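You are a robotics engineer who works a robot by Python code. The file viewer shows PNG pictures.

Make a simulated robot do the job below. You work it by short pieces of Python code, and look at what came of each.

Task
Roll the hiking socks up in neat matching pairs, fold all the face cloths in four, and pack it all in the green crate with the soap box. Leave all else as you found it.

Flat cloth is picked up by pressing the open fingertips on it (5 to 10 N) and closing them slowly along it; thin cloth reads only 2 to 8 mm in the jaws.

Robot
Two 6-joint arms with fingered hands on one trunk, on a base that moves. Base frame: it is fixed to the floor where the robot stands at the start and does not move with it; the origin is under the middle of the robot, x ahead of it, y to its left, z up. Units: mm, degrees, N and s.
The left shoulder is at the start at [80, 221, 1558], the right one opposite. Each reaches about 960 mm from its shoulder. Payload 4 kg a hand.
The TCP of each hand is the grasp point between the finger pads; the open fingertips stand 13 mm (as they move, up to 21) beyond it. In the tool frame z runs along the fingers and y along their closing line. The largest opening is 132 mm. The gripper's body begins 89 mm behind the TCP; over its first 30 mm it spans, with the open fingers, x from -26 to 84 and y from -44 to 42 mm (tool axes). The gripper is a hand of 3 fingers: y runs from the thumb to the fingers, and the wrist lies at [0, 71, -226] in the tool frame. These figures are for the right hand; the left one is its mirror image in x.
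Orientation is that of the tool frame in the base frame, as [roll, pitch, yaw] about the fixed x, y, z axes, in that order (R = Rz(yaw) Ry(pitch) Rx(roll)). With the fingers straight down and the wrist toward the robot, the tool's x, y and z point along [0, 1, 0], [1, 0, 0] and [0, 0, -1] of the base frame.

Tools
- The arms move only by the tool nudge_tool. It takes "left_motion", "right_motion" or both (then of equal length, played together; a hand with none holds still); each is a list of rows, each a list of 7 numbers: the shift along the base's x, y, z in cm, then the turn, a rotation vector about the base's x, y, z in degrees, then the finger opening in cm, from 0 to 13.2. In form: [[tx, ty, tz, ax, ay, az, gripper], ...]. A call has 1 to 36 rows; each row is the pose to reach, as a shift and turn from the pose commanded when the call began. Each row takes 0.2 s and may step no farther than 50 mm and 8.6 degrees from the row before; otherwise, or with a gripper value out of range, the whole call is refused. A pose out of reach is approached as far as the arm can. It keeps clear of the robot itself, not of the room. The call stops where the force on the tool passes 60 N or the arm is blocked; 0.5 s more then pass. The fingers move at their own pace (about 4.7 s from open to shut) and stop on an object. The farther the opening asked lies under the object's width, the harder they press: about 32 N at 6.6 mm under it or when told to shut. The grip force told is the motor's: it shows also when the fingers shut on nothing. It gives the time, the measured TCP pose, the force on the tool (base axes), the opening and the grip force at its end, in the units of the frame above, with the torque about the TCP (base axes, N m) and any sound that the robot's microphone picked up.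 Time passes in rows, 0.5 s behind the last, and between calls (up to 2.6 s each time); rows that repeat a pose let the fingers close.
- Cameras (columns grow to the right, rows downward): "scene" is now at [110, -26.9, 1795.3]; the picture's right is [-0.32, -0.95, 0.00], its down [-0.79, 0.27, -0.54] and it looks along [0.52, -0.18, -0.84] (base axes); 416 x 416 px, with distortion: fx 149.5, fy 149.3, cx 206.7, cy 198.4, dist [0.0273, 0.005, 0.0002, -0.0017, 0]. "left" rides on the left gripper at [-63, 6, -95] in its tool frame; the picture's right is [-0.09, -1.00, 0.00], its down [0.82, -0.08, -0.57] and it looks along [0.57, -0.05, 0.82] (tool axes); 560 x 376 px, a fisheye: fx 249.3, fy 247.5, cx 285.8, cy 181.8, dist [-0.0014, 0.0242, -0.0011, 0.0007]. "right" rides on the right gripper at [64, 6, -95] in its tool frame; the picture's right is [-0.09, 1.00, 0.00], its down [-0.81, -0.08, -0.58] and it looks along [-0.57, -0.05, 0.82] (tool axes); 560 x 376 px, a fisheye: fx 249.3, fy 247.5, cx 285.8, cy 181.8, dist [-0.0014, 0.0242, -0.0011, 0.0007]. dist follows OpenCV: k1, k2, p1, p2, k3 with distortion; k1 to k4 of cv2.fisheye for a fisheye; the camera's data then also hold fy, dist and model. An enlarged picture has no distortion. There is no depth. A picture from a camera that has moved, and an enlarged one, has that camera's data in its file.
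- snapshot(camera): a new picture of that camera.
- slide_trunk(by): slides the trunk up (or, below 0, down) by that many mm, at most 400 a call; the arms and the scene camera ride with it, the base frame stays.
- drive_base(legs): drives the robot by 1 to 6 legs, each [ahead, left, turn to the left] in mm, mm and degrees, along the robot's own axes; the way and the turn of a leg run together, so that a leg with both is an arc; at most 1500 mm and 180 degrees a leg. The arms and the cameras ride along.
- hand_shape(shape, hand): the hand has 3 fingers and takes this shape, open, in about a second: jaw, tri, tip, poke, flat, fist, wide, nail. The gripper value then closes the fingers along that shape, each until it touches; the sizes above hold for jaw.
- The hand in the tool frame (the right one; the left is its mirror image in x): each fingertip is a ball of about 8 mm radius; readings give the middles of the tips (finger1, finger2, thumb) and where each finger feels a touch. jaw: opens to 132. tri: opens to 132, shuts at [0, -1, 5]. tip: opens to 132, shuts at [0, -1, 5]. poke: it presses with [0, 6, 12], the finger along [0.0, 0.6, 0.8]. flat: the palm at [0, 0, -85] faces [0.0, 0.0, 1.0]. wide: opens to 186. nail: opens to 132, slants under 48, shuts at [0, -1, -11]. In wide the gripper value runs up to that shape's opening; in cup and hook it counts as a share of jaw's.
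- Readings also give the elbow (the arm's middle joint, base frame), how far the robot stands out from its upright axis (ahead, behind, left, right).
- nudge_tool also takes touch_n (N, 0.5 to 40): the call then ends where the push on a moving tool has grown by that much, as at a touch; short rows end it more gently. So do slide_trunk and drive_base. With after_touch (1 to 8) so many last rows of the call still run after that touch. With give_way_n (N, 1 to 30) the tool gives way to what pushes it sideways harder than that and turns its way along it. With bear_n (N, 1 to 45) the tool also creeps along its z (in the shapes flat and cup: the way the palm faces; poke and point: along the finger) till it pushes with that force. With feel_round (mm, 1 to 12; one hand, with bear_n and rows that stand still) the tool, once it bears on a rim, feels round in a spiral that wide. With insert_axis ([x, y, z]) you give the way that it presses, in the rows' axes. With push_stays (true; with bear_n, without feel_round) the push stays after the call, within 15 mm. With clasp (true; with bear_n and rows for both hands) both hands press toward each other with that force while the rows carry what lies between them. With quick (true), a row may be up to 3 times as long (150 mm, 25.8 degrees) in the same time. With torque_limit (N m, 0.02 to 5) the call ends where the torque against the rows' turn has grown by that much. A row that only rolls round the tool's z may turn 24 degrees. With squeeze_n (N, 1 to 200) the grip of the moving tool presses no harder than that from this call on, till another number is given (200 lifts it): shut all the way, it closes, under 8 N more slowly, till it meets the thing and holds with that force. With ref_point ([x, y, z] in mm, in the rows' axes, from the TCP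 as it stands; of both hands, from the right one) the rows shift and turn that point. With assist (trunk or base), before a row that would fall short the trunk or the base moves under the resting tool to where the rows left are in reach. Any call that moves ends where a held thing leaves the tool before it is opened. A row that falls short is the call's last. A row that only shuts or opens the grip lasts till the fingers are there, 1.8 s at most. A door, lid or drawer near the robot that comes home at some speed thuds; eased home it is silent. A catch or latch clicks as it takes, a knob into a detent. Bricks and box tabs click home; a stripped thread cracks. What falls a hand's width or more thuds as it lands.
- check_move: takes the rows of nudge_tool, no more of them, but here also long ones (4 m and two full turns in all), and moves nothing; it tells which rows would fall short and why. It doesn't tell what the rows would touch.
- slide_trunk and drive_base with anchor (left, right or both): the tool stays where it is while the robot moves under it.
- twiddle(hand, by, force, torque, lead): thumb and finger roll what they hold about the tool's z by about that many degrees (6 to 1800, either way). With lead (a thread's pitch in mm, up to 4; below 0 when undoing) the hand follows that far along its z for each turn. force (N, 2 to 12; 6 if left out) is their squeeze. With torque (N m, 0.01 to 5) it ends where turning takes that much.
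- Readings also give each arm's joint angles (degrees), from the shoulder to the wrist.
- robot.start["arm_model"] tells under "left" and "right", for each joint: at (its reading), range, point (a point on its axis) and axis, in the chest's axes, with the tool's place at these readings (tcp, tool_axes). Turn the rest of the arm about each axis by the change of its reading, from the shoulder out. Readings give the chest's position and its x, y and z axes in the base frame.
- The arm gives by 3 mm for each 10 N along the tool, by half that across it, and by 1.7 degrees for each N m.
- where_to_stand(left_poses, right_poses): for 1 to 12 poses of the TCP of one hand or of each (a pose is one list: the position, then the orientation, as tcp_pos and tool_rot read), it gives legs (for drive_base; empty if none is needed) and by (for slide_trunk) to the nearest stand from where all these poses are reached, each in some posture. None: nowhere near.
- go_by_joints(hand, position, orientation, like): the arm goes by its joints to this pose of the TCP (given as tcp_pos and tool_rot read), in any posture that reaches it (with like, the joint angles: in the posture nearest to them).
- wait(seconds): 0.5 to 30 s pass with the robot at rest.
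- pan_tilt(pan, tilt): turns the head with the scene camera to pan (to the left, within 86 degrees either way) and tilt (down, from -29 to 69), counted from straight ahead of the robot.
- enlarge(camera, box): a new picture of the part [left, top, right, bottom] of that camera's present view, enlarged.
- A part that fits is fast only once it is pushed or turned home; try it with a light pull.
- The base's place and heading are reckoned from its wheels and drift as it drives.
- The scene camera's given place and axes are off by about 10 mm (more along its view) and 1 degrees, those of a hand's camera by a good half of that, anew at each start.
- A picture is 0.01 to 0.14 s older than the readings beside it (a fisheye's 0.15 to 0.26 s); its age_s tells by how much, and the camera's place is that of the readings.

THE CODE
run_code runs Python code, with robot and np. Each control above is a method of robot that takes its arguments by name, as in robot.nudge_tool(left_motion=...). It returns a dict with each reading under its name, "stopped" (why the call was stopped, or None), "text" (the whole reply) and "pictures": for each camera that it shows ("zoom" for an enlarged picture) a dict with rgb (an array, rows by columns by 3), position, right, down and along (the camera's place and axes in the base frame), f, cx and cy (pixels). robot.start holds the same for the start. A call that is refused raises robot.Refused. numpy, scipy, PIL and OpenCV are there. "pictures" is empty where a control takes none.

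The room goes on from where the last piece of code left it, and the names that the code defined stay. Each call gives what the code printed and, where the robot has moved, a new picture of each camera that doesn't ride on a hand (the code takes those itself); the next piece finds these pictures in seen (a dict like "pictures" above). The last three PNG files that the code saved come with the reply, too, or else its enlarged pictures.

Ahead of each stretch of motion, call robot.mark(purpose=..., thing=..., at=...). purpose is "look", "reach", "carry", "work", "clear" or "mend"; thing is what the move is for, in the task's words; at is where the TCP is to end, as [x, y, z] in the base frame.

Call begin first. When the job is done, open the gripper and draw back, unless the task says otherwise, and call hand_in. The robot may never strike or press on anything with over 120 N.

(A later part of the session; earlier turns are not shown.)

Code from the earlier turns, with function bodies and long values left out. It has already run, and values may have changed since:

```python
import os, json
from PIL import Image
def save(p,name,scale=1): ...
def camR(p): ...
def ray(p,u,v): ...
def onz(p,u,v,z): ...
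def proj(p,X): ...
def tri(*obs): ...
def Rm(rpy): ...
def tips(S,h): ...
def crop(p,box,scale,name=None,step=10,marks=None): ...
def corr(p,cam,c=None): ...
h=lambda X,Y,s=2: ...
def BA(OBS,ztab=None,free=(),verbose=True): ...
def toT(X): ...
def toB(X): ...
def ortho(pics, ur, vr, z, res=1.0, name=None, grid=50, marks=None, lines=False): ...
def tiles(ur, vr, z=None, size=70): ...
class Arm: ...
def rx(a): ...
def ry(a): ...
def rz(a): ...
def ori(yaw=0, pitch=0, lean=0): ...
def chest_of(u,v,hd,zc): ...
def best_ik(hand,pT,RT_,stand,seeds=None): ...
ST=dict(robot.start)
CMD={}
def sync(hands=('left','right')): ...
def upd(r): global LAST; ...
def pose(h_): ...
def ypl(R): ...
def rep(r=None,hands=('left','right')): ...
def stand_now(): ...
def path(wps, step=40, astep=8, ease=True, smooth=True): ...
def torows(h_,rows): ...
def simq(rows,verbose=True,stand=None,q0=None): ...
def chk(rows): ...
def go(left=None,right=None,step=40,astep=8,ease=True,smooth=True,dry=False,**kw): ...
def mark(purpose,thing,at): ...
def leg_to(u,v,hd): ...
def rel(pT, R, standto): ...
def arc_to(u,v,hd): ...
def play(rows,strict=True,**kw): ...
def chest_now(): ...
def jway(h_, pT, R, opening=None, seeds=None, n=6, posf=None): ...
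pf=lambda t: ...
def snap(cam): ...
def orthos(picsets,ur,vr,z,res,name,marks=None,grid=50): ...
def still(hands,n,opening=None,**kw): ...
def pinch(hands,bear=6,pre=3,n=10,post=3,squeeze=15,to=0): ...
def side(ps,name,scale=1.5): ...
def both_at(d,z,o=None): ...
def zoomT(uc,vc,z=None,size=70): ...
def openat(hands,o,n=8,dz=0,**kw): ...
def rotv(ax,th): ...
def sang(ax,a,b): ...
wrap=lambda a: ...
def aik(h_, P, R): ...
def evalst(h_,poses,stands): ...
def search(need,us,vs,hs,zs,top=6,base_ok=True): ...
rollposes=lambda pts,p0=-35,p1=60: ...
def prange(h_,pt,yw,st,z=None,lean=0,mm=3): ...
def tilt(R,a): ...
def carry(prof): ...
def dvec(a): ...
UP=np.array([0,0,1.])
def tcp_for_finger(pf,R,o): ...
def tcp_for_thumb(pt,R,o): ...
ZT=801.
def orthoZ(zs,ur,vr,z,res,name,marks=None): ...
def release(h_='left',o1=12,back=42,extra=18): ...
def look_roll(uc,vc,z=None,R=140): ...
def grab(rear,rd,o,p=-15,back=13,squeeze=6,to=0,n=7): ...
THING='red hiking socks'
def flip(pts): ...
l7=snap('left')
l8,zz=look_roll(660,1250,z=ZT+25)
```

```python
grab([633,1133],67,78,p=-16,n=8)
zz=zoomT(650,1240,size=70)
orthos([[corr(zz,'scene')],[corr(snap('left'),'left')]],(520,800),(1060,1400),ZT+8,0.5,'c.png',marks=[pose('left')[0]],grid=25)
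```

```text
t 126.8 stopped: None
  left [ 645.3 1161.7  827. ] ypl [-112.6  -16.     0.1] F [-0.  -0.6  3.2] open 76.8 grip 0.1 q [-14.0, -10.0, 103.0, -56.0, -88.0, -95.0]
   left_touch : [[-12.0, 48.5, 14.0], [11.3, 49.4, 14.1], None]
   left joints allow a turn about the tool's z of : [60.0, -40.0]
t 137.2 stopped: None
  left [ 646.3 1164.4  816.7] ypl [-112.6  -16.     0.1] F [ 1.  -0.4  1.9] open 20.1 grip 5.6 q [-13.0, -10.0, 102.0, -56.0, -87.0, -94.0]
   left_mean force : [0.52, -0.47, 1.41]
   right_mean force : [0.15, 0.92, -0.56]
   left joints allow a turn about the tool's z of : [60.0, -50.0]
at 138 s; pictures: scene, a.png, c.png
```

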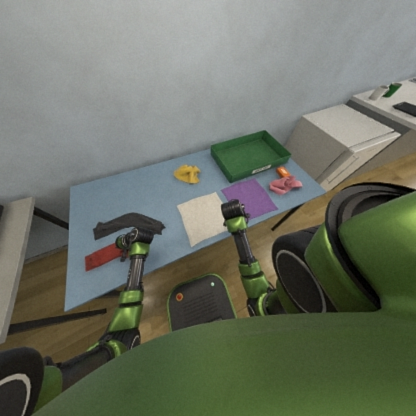

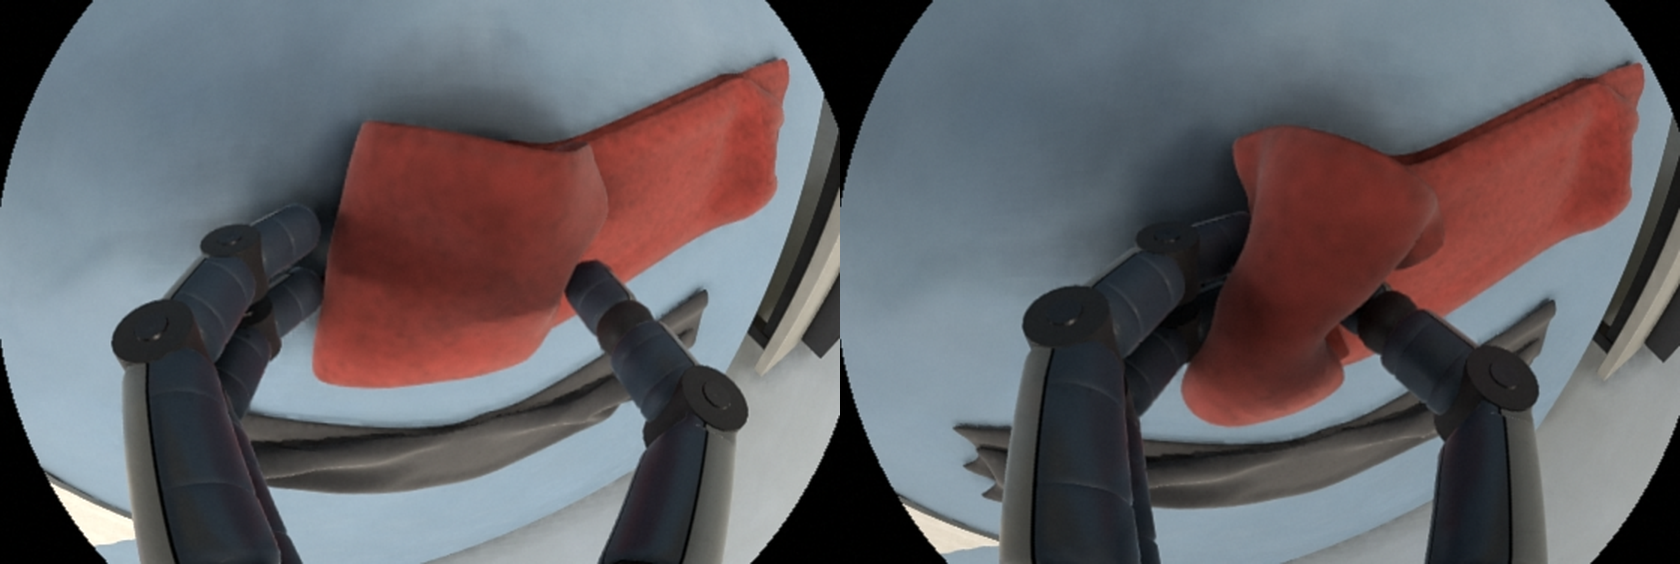

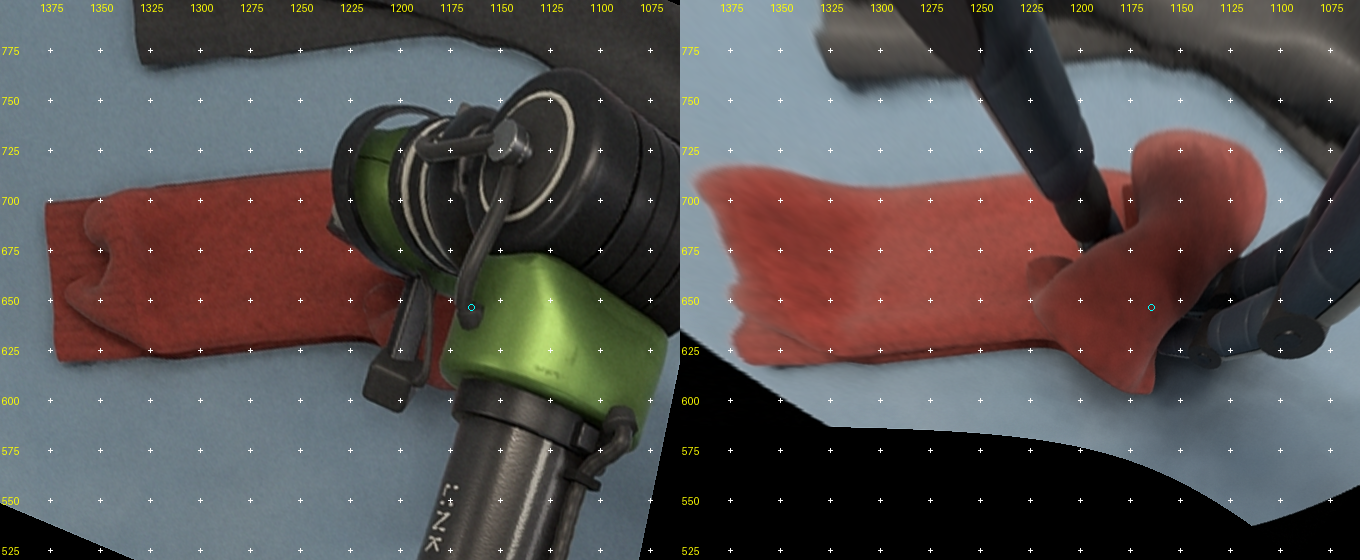

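```python
flip([(648,1168,32,-3,68),(655,1184,53,20,76),(663,1211,55,42,88),(666,1236,45,58,96)])
l7=snap('left'); side([l7],'a.png')
zz=zoomT(650,1280,size=75)
orthos([[corr(zz,'scene')]],(540,800),(1100,1420),ZT+38,0.5,'b.png',grid=25,marks=[pose('left')[0]])
```

```text
t 140.8 stopped: None
  left [ 666.3 1237.1  844.8] ypl [-84.8  57.8   0.6] F [-1.5 -1.1 -0.4] open 17.7 grip 5.9 q [40.0, 8.0, 84.0, 16.0, -100.0, -118.0]
   left joints allow a turn about the tool's z of : [50.0, -30.0]
at 141 s; pictures: scene, a.png, b.png
```

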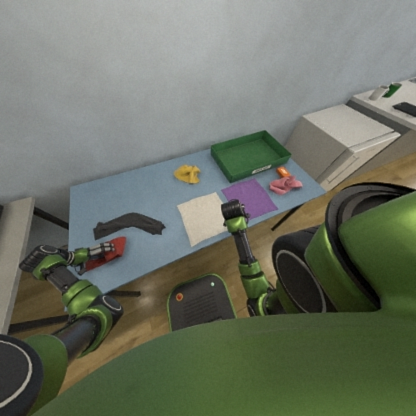

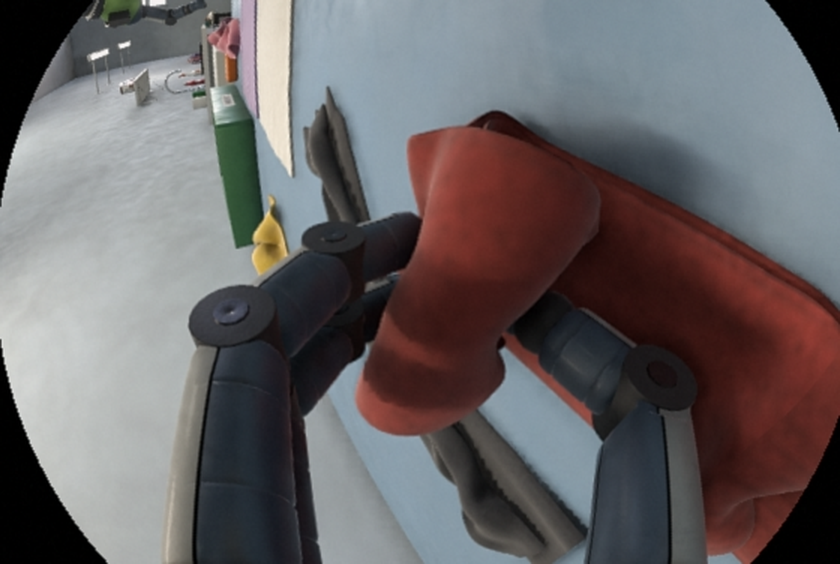

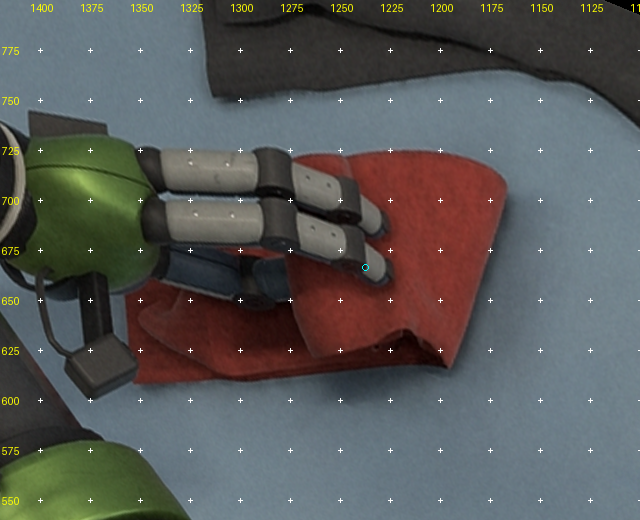

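```python
CMD['left'][0]=CMD['left'][0]+np.array([-3,0,-2.]); release(); rep(hands=['left'])
l8,zz=look_roll(660,1270,z=ZT+25)
```

```text
t 142.9 stopped: None
  left [ 662.1 1269.2  871. ] ypl [-84.2  58.3  -0. ] F [-1.8 -0.6 -0.6] open 46.5 grip 0.1 q [44.0, 10.0, 85.0, 16.0, -105.0, -120.0]
   left joints allow a turn about the tool's z of : [50.0, -20.0]
at 144 s; pictures: scene, a.png, c.png
```

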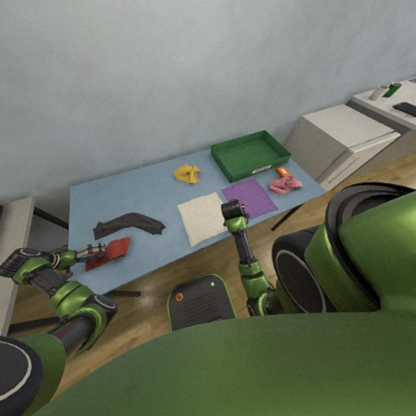

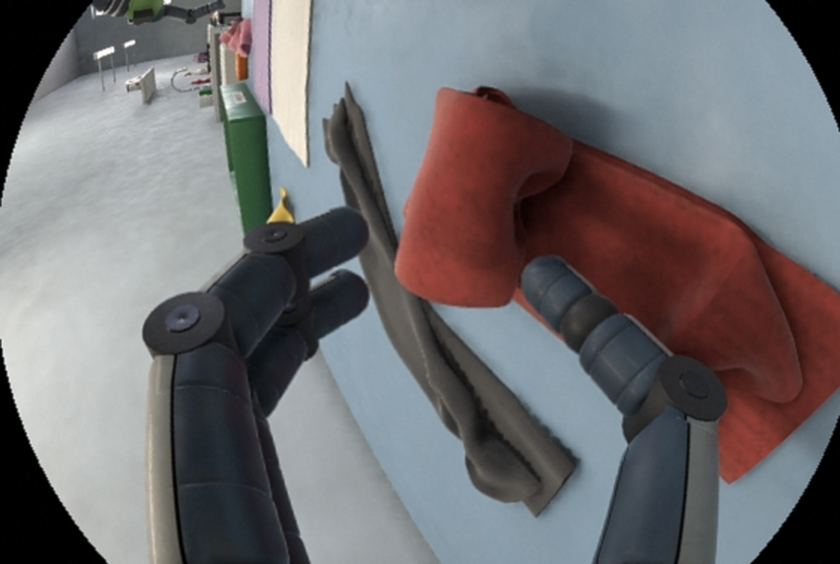

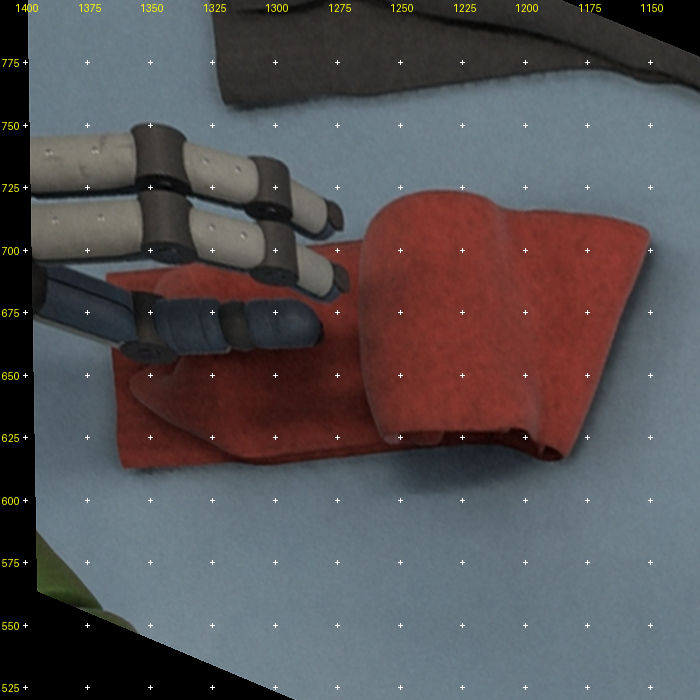

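```python
zz=zoomT(660,1225,z=ZT+20,size=32); save(zz,'a.png',2)
zl=robot.enlarge(camera='left',box=[230,30,430,230])['pictures']['zoom']; save(zl,'b.png',1.5); print(zl['rgb'].shape)
zr=snap('right'); uv=proj(corr(zr,'right'),toB([660,1225,ZT+20]))[0]; print(uv)
zr=robot.enlarge(camera='right',box=[int(uv[0]-35),int(uv[1]-35),int(uv[0]+35),int(uv[1]+35)])['pictures']['zoom']; save(zr,'c.png',1.5)
```

```text
(560, 560, 3)
[454.2 316.3]
at 144 s; pictures: a.png, b.png, c.png
```

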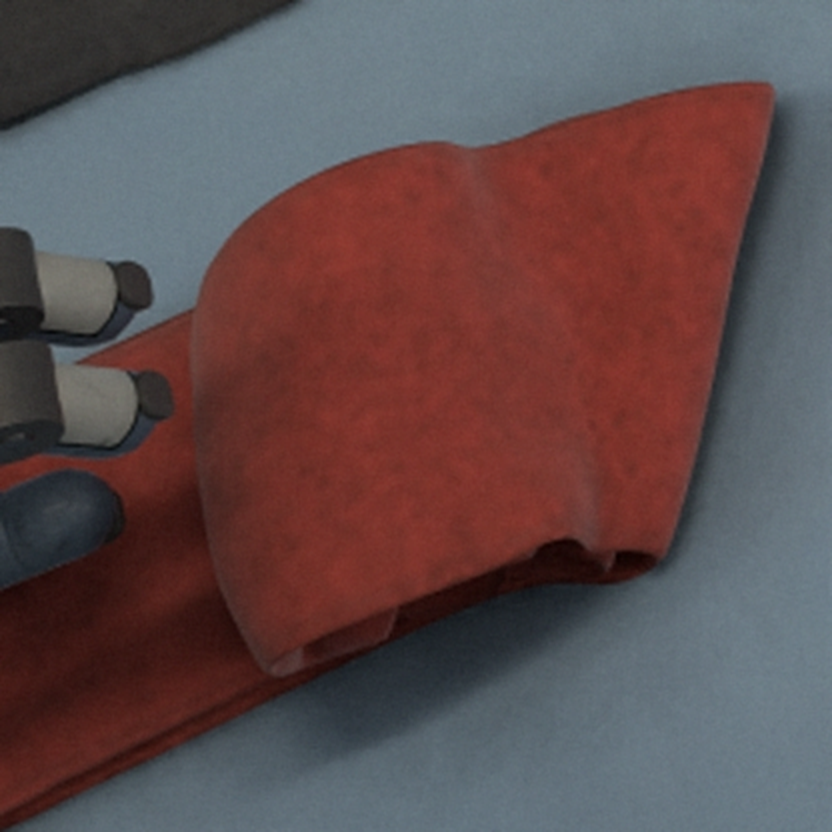

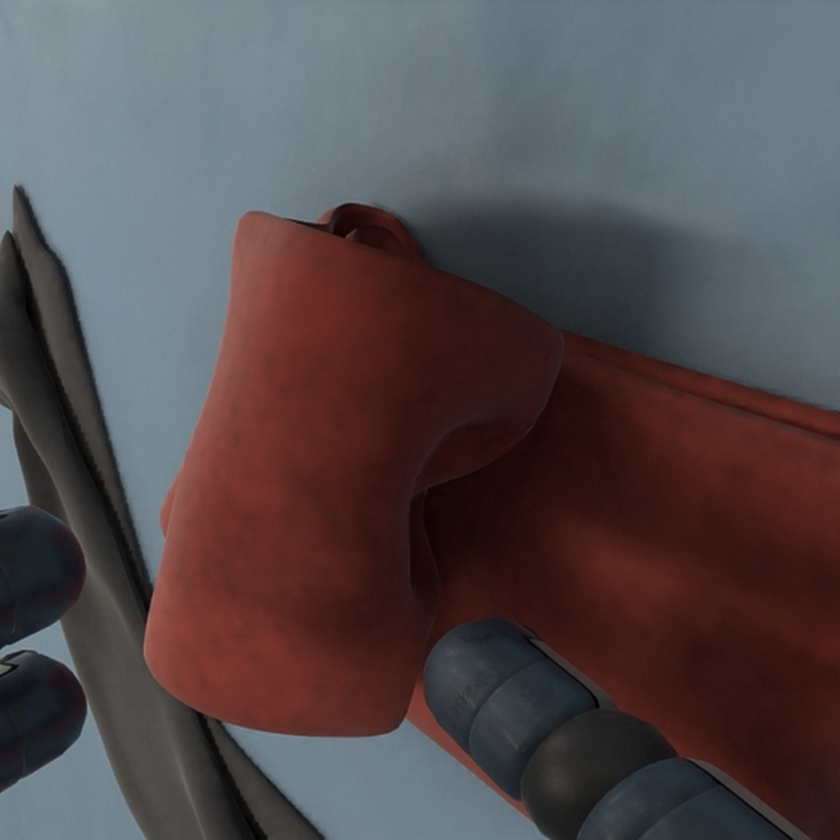

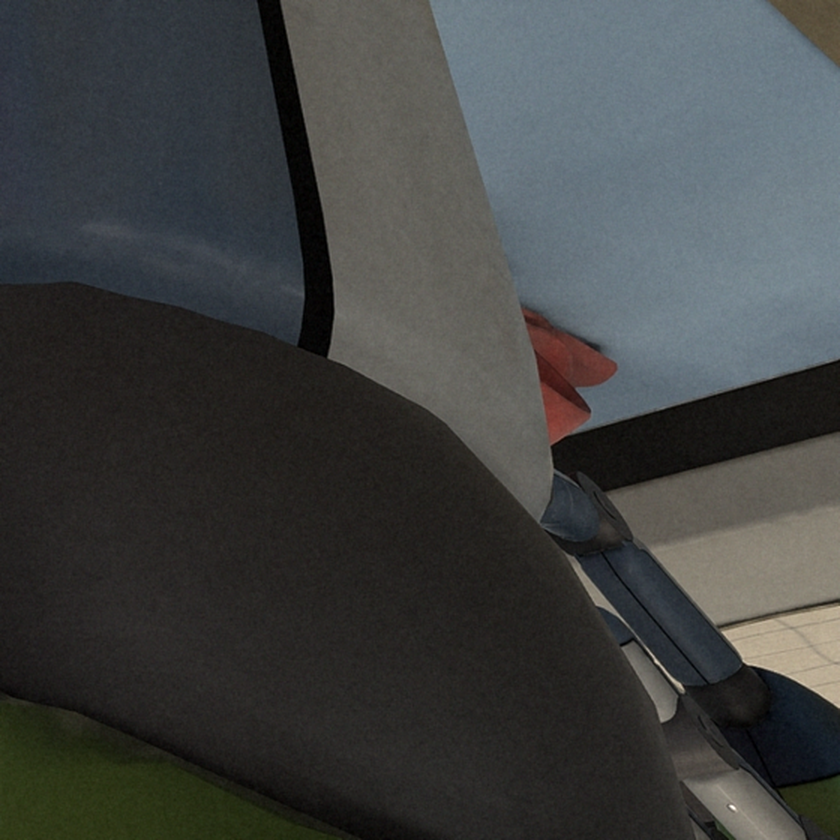

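```python
def T2(*obs):
    X,e_=tri(*[(corr(p_,c_),*h(x,y,s_)) for p_,c_,x,y,s_ in obs]); X=toT(X); X[2]-=ZT; return X,e_
print('core rear top inner',T2((zz,'scene',570,541,2),(zl,'left',248,212,1.5)))
print('core front inner',T2((zz,'scene',275,672,2),(zl,'left',564,340,1.5)))
print('loop rear inner',T2((zz,'scene',660,562,2),(zl,'left',345,204,1.5)))
print('core rear top outer',T2((zz,'scene',445,142,2),(zl,'left',147,660,1.5)))
print('loop rear outer',T2((zz,'scene',772,85,2),(zl,'left',162,520,1.5)))
```

```text
core rear top inner (array([ 623.5, 1196.6,   34. ]), [0.3, 0.3])
core front inner (array([ 625.1, 1258.1,   19.1]), [0.8, 0.8])
loop rear inner (array([ 623. , 1190.7,    7. ]), [0.1, 0.1])
core rear top outer (array([ 711.4, 1206.9,   50.1]), [3.5, 3.5])
loop rear outer (array([ 712.8, 1153.3,   18.1]), [2.2, 2.2])
at 144 s; pictures: none, as the robot has not moved
```

```python
grab([668,1170],92,88,p=-13,n=8,squeeze=8)
zz=zoomT(650,1280,size=70)
orthos([[corr(zz,'scene')],[corr(snap('left'),'left')]],(520,800),(1100,1420),ZT+8,0.5,'c.png',marks=[pose('left')[0]],grid=25)
```

```text
t 146.4 stopped: None
  left [ 669.3 1206.9  827.4] ypl [-88.2 -13.   -0.1] F [ 0.4 -0.6 -0.4] open 88.8 grip 0.0 q [-4.0, -0.0, 95.0, -53.0, -101.0, -87.0]
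   left joints allow a turn about the tool's z of : [80.0, -20.0]
t 153.4 stopped: None
  left [ 669.5 1208.7  817.6] ypl [-88.2 -12.9  -0.1] F [ 0.9 -0.5  1.7] open 18.6 grip 8.1 q [-3.0, -0.0, 93.0, -53.0, -99.0, -86.0]
   left_mean force : [0.37, -0.37, 1.93]
   right_mean force : [0.03, 0.78, -0.42]
   left joints allow a turn about the tool's z of : [80.0, -20.0]
at 155 s; pictures: scene, a.png, c.png
```

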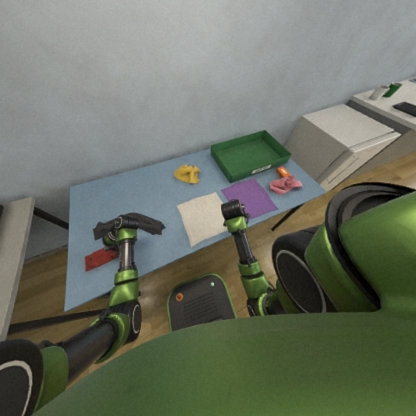

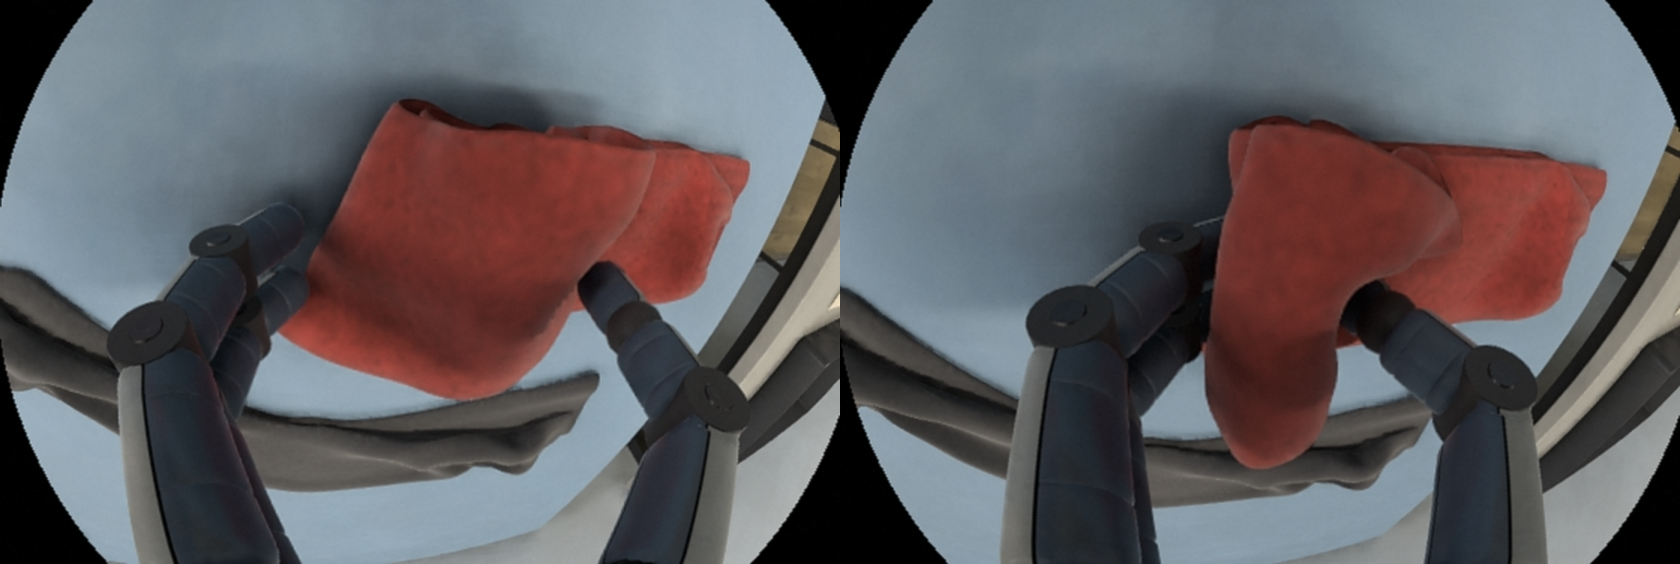

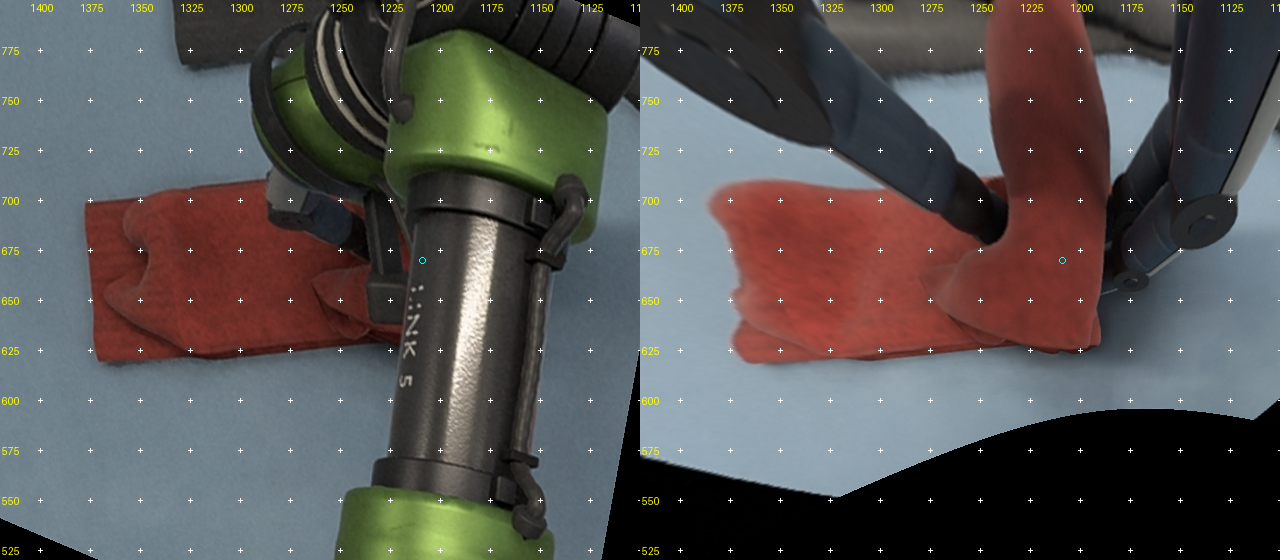

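```python
print(CMD['left'][0], ST['left_opening'])
flip([(669,1211,32,0,92),(668,1222,52,22,93),(667,1240,54,44,94),(665,1256,45,60,95)])
l7=snap('left'); side([l7],'a.png')
zz=zoomT(650,1280,size=75)
orthos([[corr(zz,'scene')]],(540,800),(1100,1420),ZT+38,0.5,'b.png',grid=25,marks=[pose('left')[0]])
```

```text
[ 669.5 1208.7  817.6] 18.6
t 157.5 stopped: None
  left [ 664.7 1256.5  845.1] ypl [-84.9  59.9  -0.2] F [-2.  -0.3 -0.5] open 17.7 grip 7.7 q [43.0, 10.0, 80.0, 17.0, -101.0, -121.0]
   left joints allow a turn about the tool's z of : [50.0, -30.0]
at 158 s; pictures: scene, a.png, b.png
```

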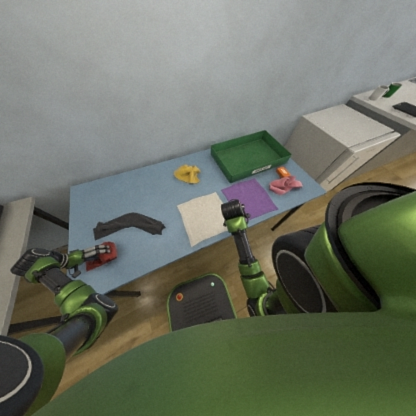

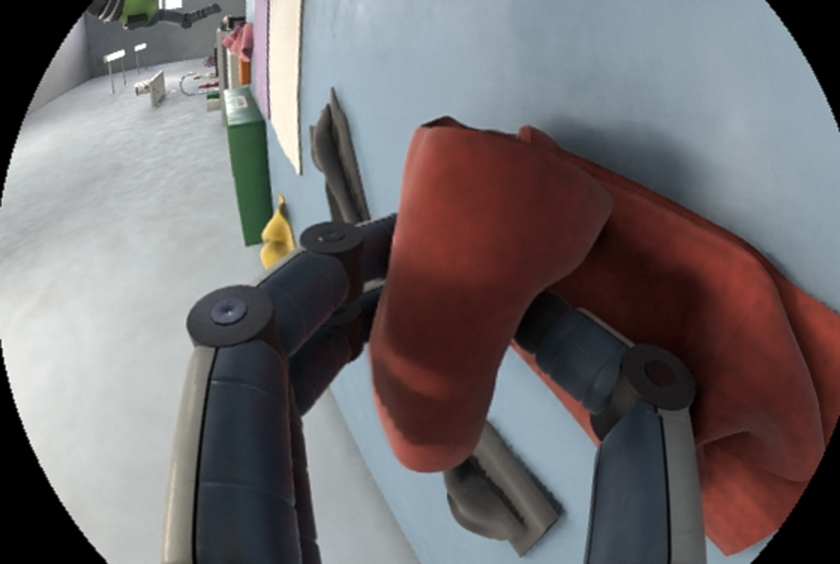

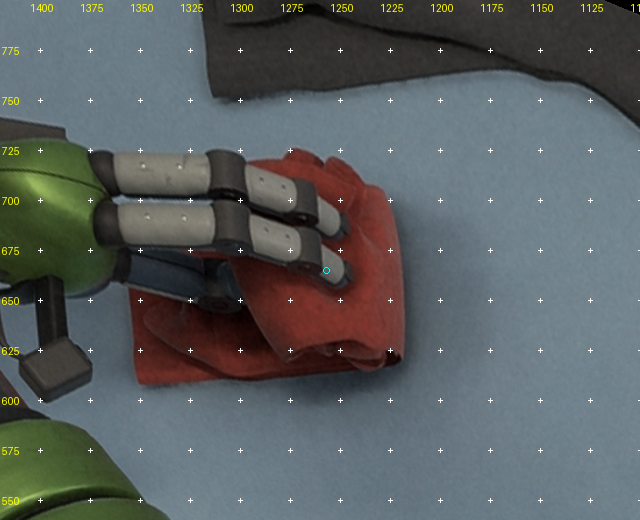

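```python
CMD['left'][0]=CMD['left'][0]+np.array([-2,3,-2.]); release(o1=16,back=52); rep(hands=['left'])
l8,zz=look_roll(660,1290,z=ZT+25)
zz=zoomT(660,1290,z=ZT+20,size=36); save(zz,'b.png',2)
```

```text
t 159.4 stopped: None
  left [ 661.  1298.4  876.8] ypl [-84.8  59.8  -0.2] F [-2.3 -0.4 -0.6] open 51.0 grip 0.0 q [47.0, 14.0, 81.0, 16.0, -106.0, -124.0]
   left joints allow a turn about the tool's z of : [50.0, -20.0]
at 160 s; pictures: scene, a.png, c.png, b.png
```

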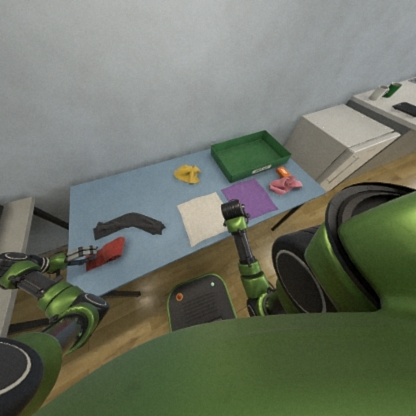

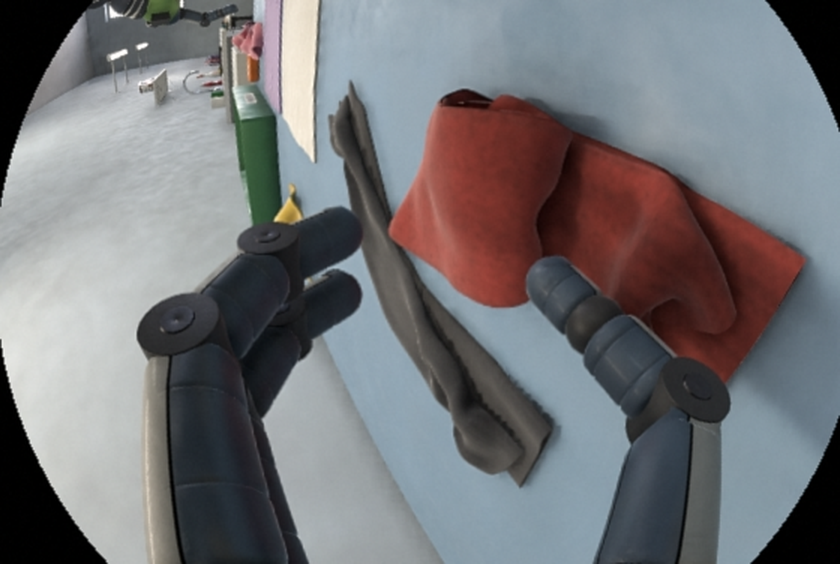

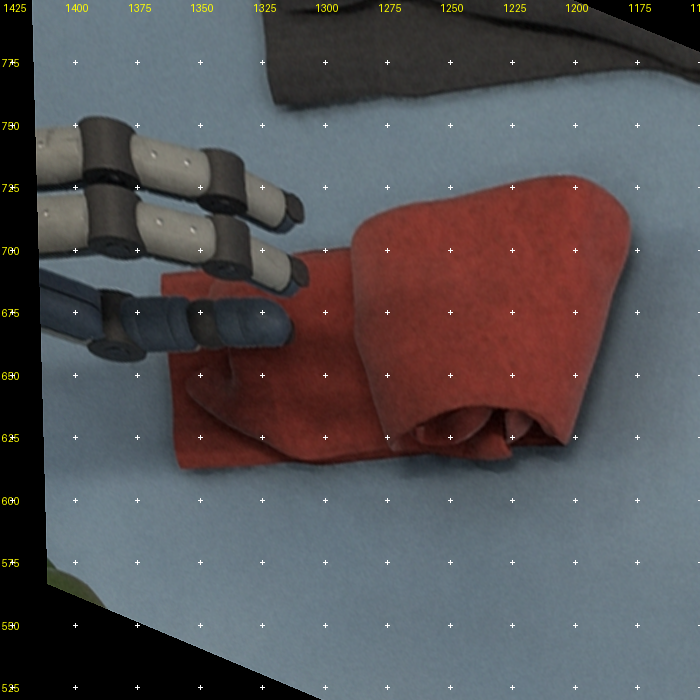

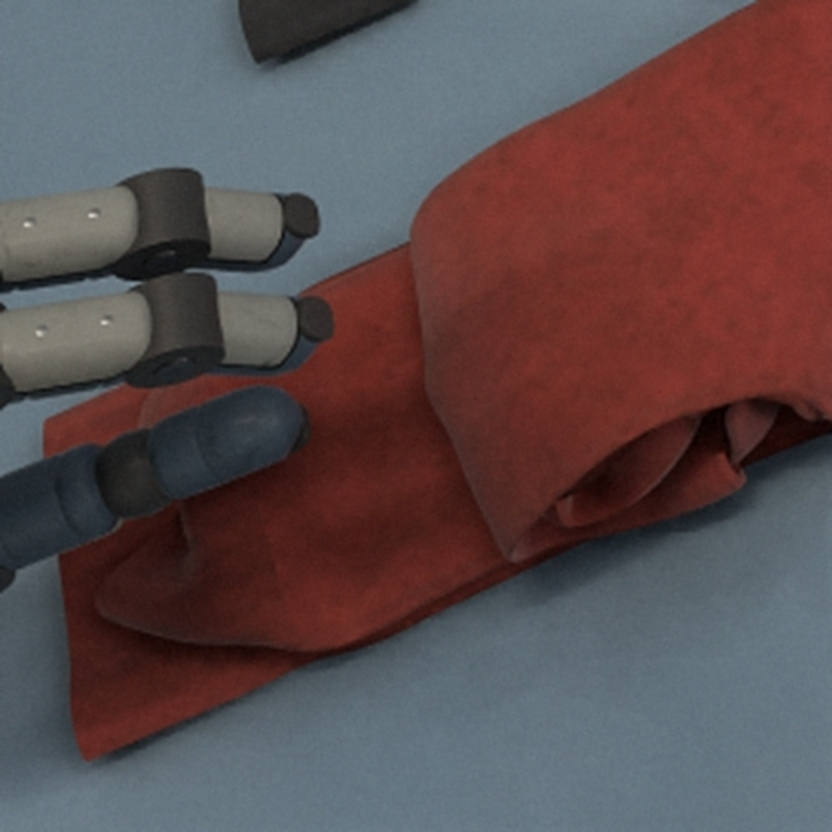

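```python
def grab2(rear,rd,o=60,p=-35,o1=20,back=13,squeeze=8,adv=1.0):
    d=dvec(rd); R0=ori(rd-180,p); pf=np.r_[rear[:2],ZT]-d*back+UP*9.5
    p0=tcp_for_finger(pf,R0,o)
    mark('work',THING,p0)
    go(left=[(p0+UP*55+d*12,ori(rd-180,p+25),o),(p0+UP*16-d*6,R0,o),(p0,R0,o)],step=22); rep(hands=['left'])
    la=snap('left')
    n=int(np.ceil((o-o1)/5)); cs=np.cos(np.radians(p)); rr=[]
    for oo in np.linspace(o,o1,n+1)[1:]:
        rr.append((tcp_for_finger(pf+d*(o-oo)*cs*adv+UP*(o-oo)*0.08,R0,oo),R0,oo))
    rr+=[(rr[-1][0],R0,0)]
    play({'left':rr},squeeze_n=squeeze); rep(hands=['left'])
    lb=snap('left'); side([la,lb],'a.png'); CMD['left'][2]=0
grab2([668,1188],91,o=62,o1=24)
```

```text
t 162.9 stopped: None
  left [ 669.1 1201.6  838.2] ypl [-89.2 -35.2  -0.1] F [ 1.  -0.2  0.4] open 61.5 grip 0.1 q [-14.0, 3.0, 82.0, -73.0, -108.0, -80.0]
   left joints allow a turn about the tool's z of : [90.0, -10.0]
t 165.6 stopped: None
  left [ 669.5 1217.   829.9] ypl [-89.3 -35.1  -0.2] F [ 0.9 -0.9 -0.6] open 17.7 grip 7.6 q [-12.0, 2.0, 82.0, -73.0, -105.0, -80.0]
   left joints allow a turn about the tool's z of : [90.0, -10.0]
at 166 s; pictures: scene, a.png
```

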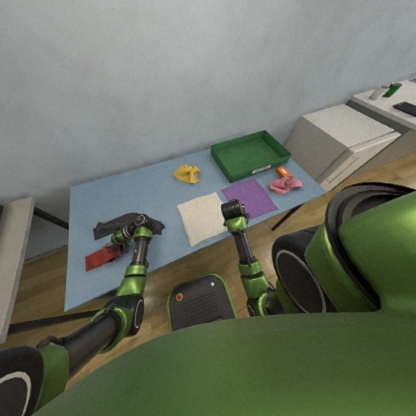

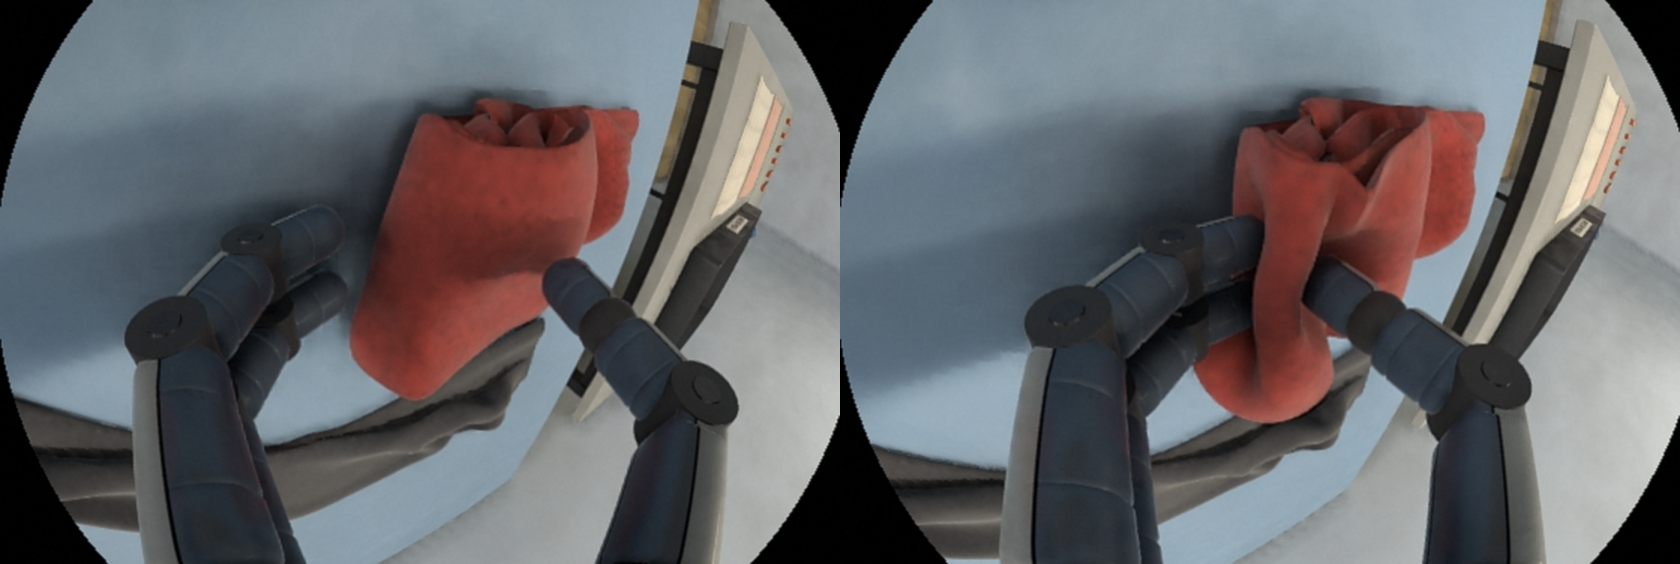

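```python
flip([(669,1225,50,-18,91),(668,1250,73,8,92),(666,1285,76,34,93),(664,1314,64,52,94),(663,1328,53,62,94)])
l7=snap('left'); side([l7],'a.png')
zz=zoomT(650,1320,size=70)
orthos([[corr(zz,'scene')]],(540,800),(1170,1470),ZT+38,0.5,'b.png',grid=25,marks=[pose('left')[0]])
```

```text
t 173.3 stopped: None
  left [ 665.  1326.6  854.8] ypl [-86.1  61.9   0. ] F [-1.8 -0.9  0. ] open 9.6 grip 7.9 q [49.0, 19.0, 68.0, 17.0, -102.0, -129.0]
   left joints allow a turn about the tool's z of : [50.0, -30.0]
at 173 s; pictures: scene, a.png, b.png
```

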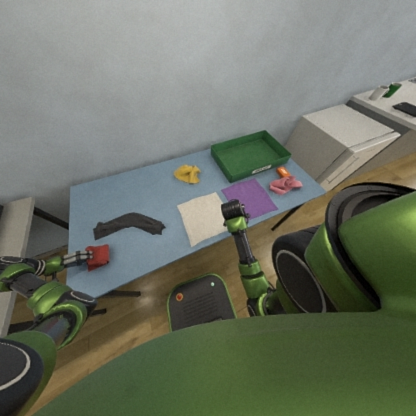

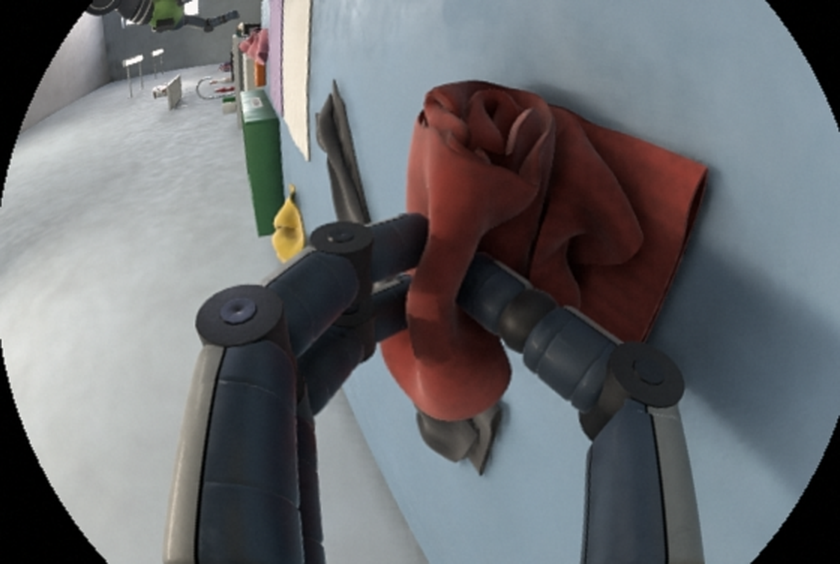

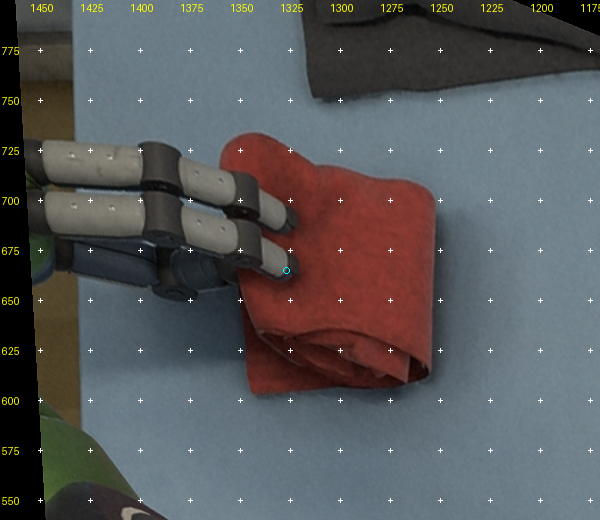

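```python
flip([(661,1340,48,62,94),(659,1348,41,60,94)])
mark('clear',THING,[659,1390,ZT+80])
release(o1=16,back=52); rep(hands=['left'])
l8,zz=look_roll(660,1330,z=ZT+25)
zz=zoomT(660,1320,z=ZT+20,size=40); save(zz,'b.png',2)
```

```text
t 175.2 stopped: None
  left [ 660.8 1345.5  843.4] ypl [-85.8  60.   -0.4] F [-2.1 -0.5  0. ] open 9.6 grip 7.7 q [51.0, 21.0, 65.0, 15.0, -99.0, -131.0]
   left joints allow a turn about the tool's z of : [40.0, -40.0]
t 177.5 stopped: None
  left [ 658.3 1387.2  874.7] ypl [-85.8  60.1  -0.4] F [-2.3 -1.1 -0.9] open 43.5 grip 0.1 q [54.0, 25.0, 63.0, 14.0, -103.0, -134.0]
   left joints allow a turn about the tool's z of : [40.0, -30.0]
at 178 s; pictures: scene, a.png, c.png, b.png
```

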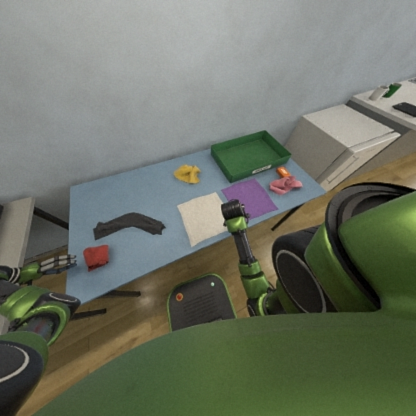

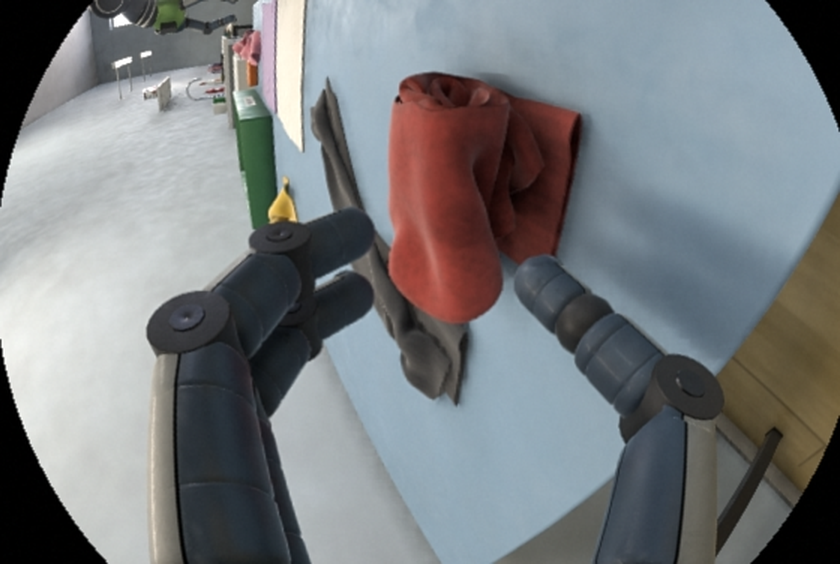

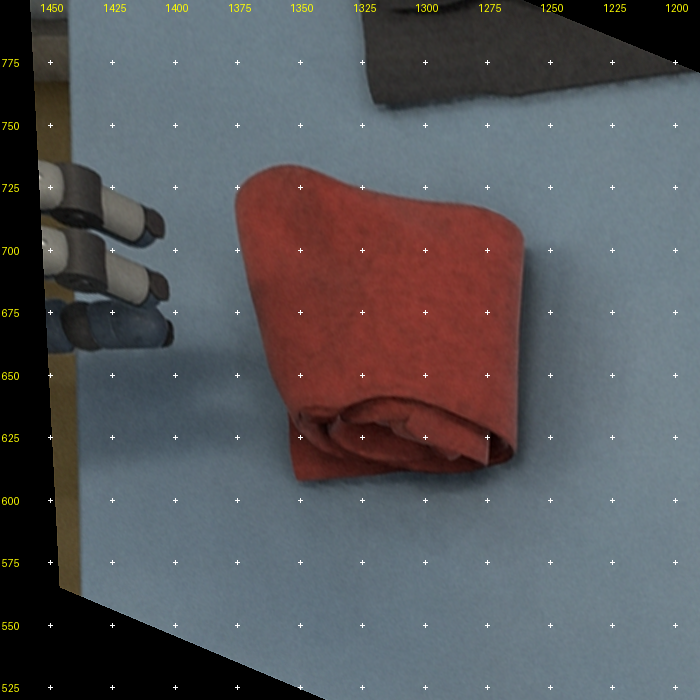

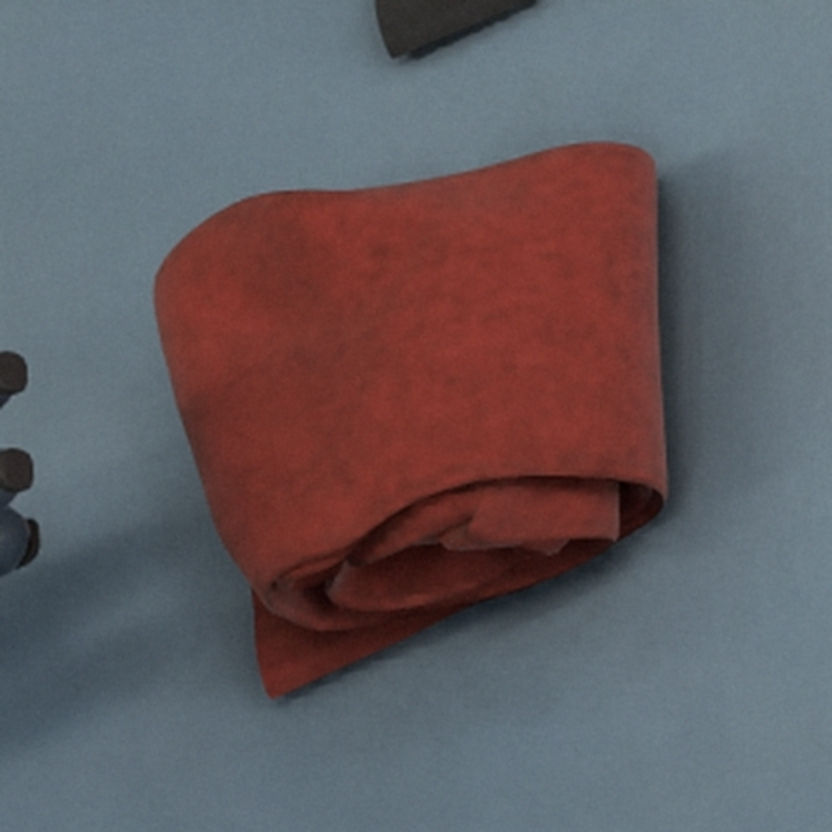

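```python
tl=tiles((630,920),(930,1370),size=45)
o=ortho(tl,(620,920),(920,1380),ZT+6,0.4,'_t.png',grid=25)
im=np.array(Image.open('_t.png')).astype(float); Image.fromarray((255*(im/255)**0.6).clip(0,255).astype(np.uint8)).save('a.png'); os.remove('_t.png')
gp=[((690,985),-135),((740,1035),-135),((810,1110),-115),((825,1180),-87),((820,1310),-87)]
search({'left':rollposes(gp,-38,65)},range(200,460,20),range(760,1100,20),[-5],[1420])
```

```text
[ 320.  880.   -5. 1420.] 10.2
[ 340.  860.   -5. 1420.] 8.9
[ 300.  900.   -5. 1420.] 8.9
[ 280.  920.   -5. 1420.] 8.0
[ 320.  900.   -5. 1420.] 7.8
[ 360.  840.   -5. 1420.] 7.0
at 178 s; pictures: a.png
```

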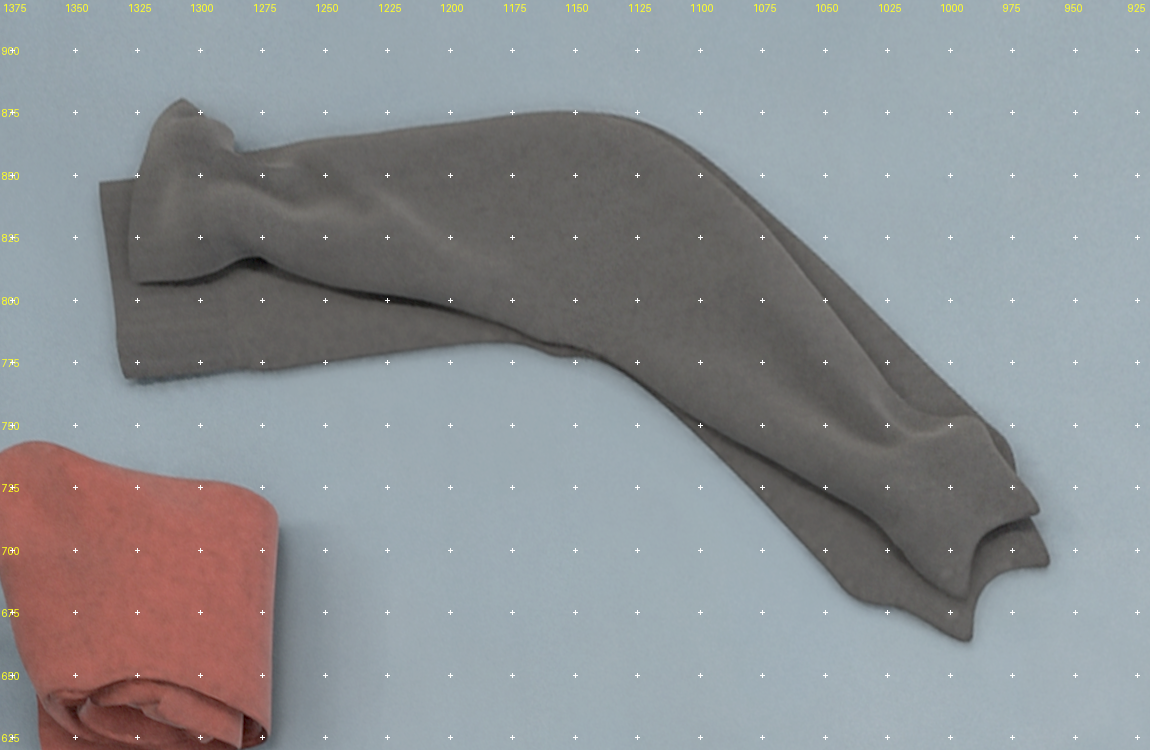

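```python
THING='dark hiking socks'
mark('reach',THING,[700,997,ZT+70])
dB=np.array([320-197,880-931,0])
go(left=[([655,1370,ZT+110],ori(-90,48),42),([610,1200,ZT+105],ori(-112,20),42),(np.array([712,1012,ZT+85])-dB,ori(-134,0),42)]); 
upd(robot.drive_base(legs=[arc_to(320,880,stand_now()[2])])); sync(); rep(); print(stand_now())
l7=snap('left'); zz=zoomT(760,1060,size=70)
orthos([[corr(l7,'left')],[corr(zz,'scene')]],(620,920),(920,1220),ZT+5,0.45,'c.png',marks=[[686,982],pose('left')[0]],grid=25)
```

```text
t 183.2 stopped: None
  left [ 710.7 1010.8  887.5] ypl [-133.8   -0.1   -0.3] F [ 0.3 -0.3 -0.1] open 41.7 grip 0.1 q [-24.0, -15.0, 122.0, -39.0, -94.0, -113.0]
  right [682.1 572.1 908.1] ypl [134.8  -0.1   0.2] F [ 0.1  0.6 -0.2] open 43.5 grip 0.2 q [2.0, -18.0, 128.0, -24.0, -78.0, -143.0]
(np.float64(321.0485407242865), np.float64(875.3660802765926), np.float64(-4.8272825103255705), 1420.0)
at 183 s; pictures: scene, c.png
```

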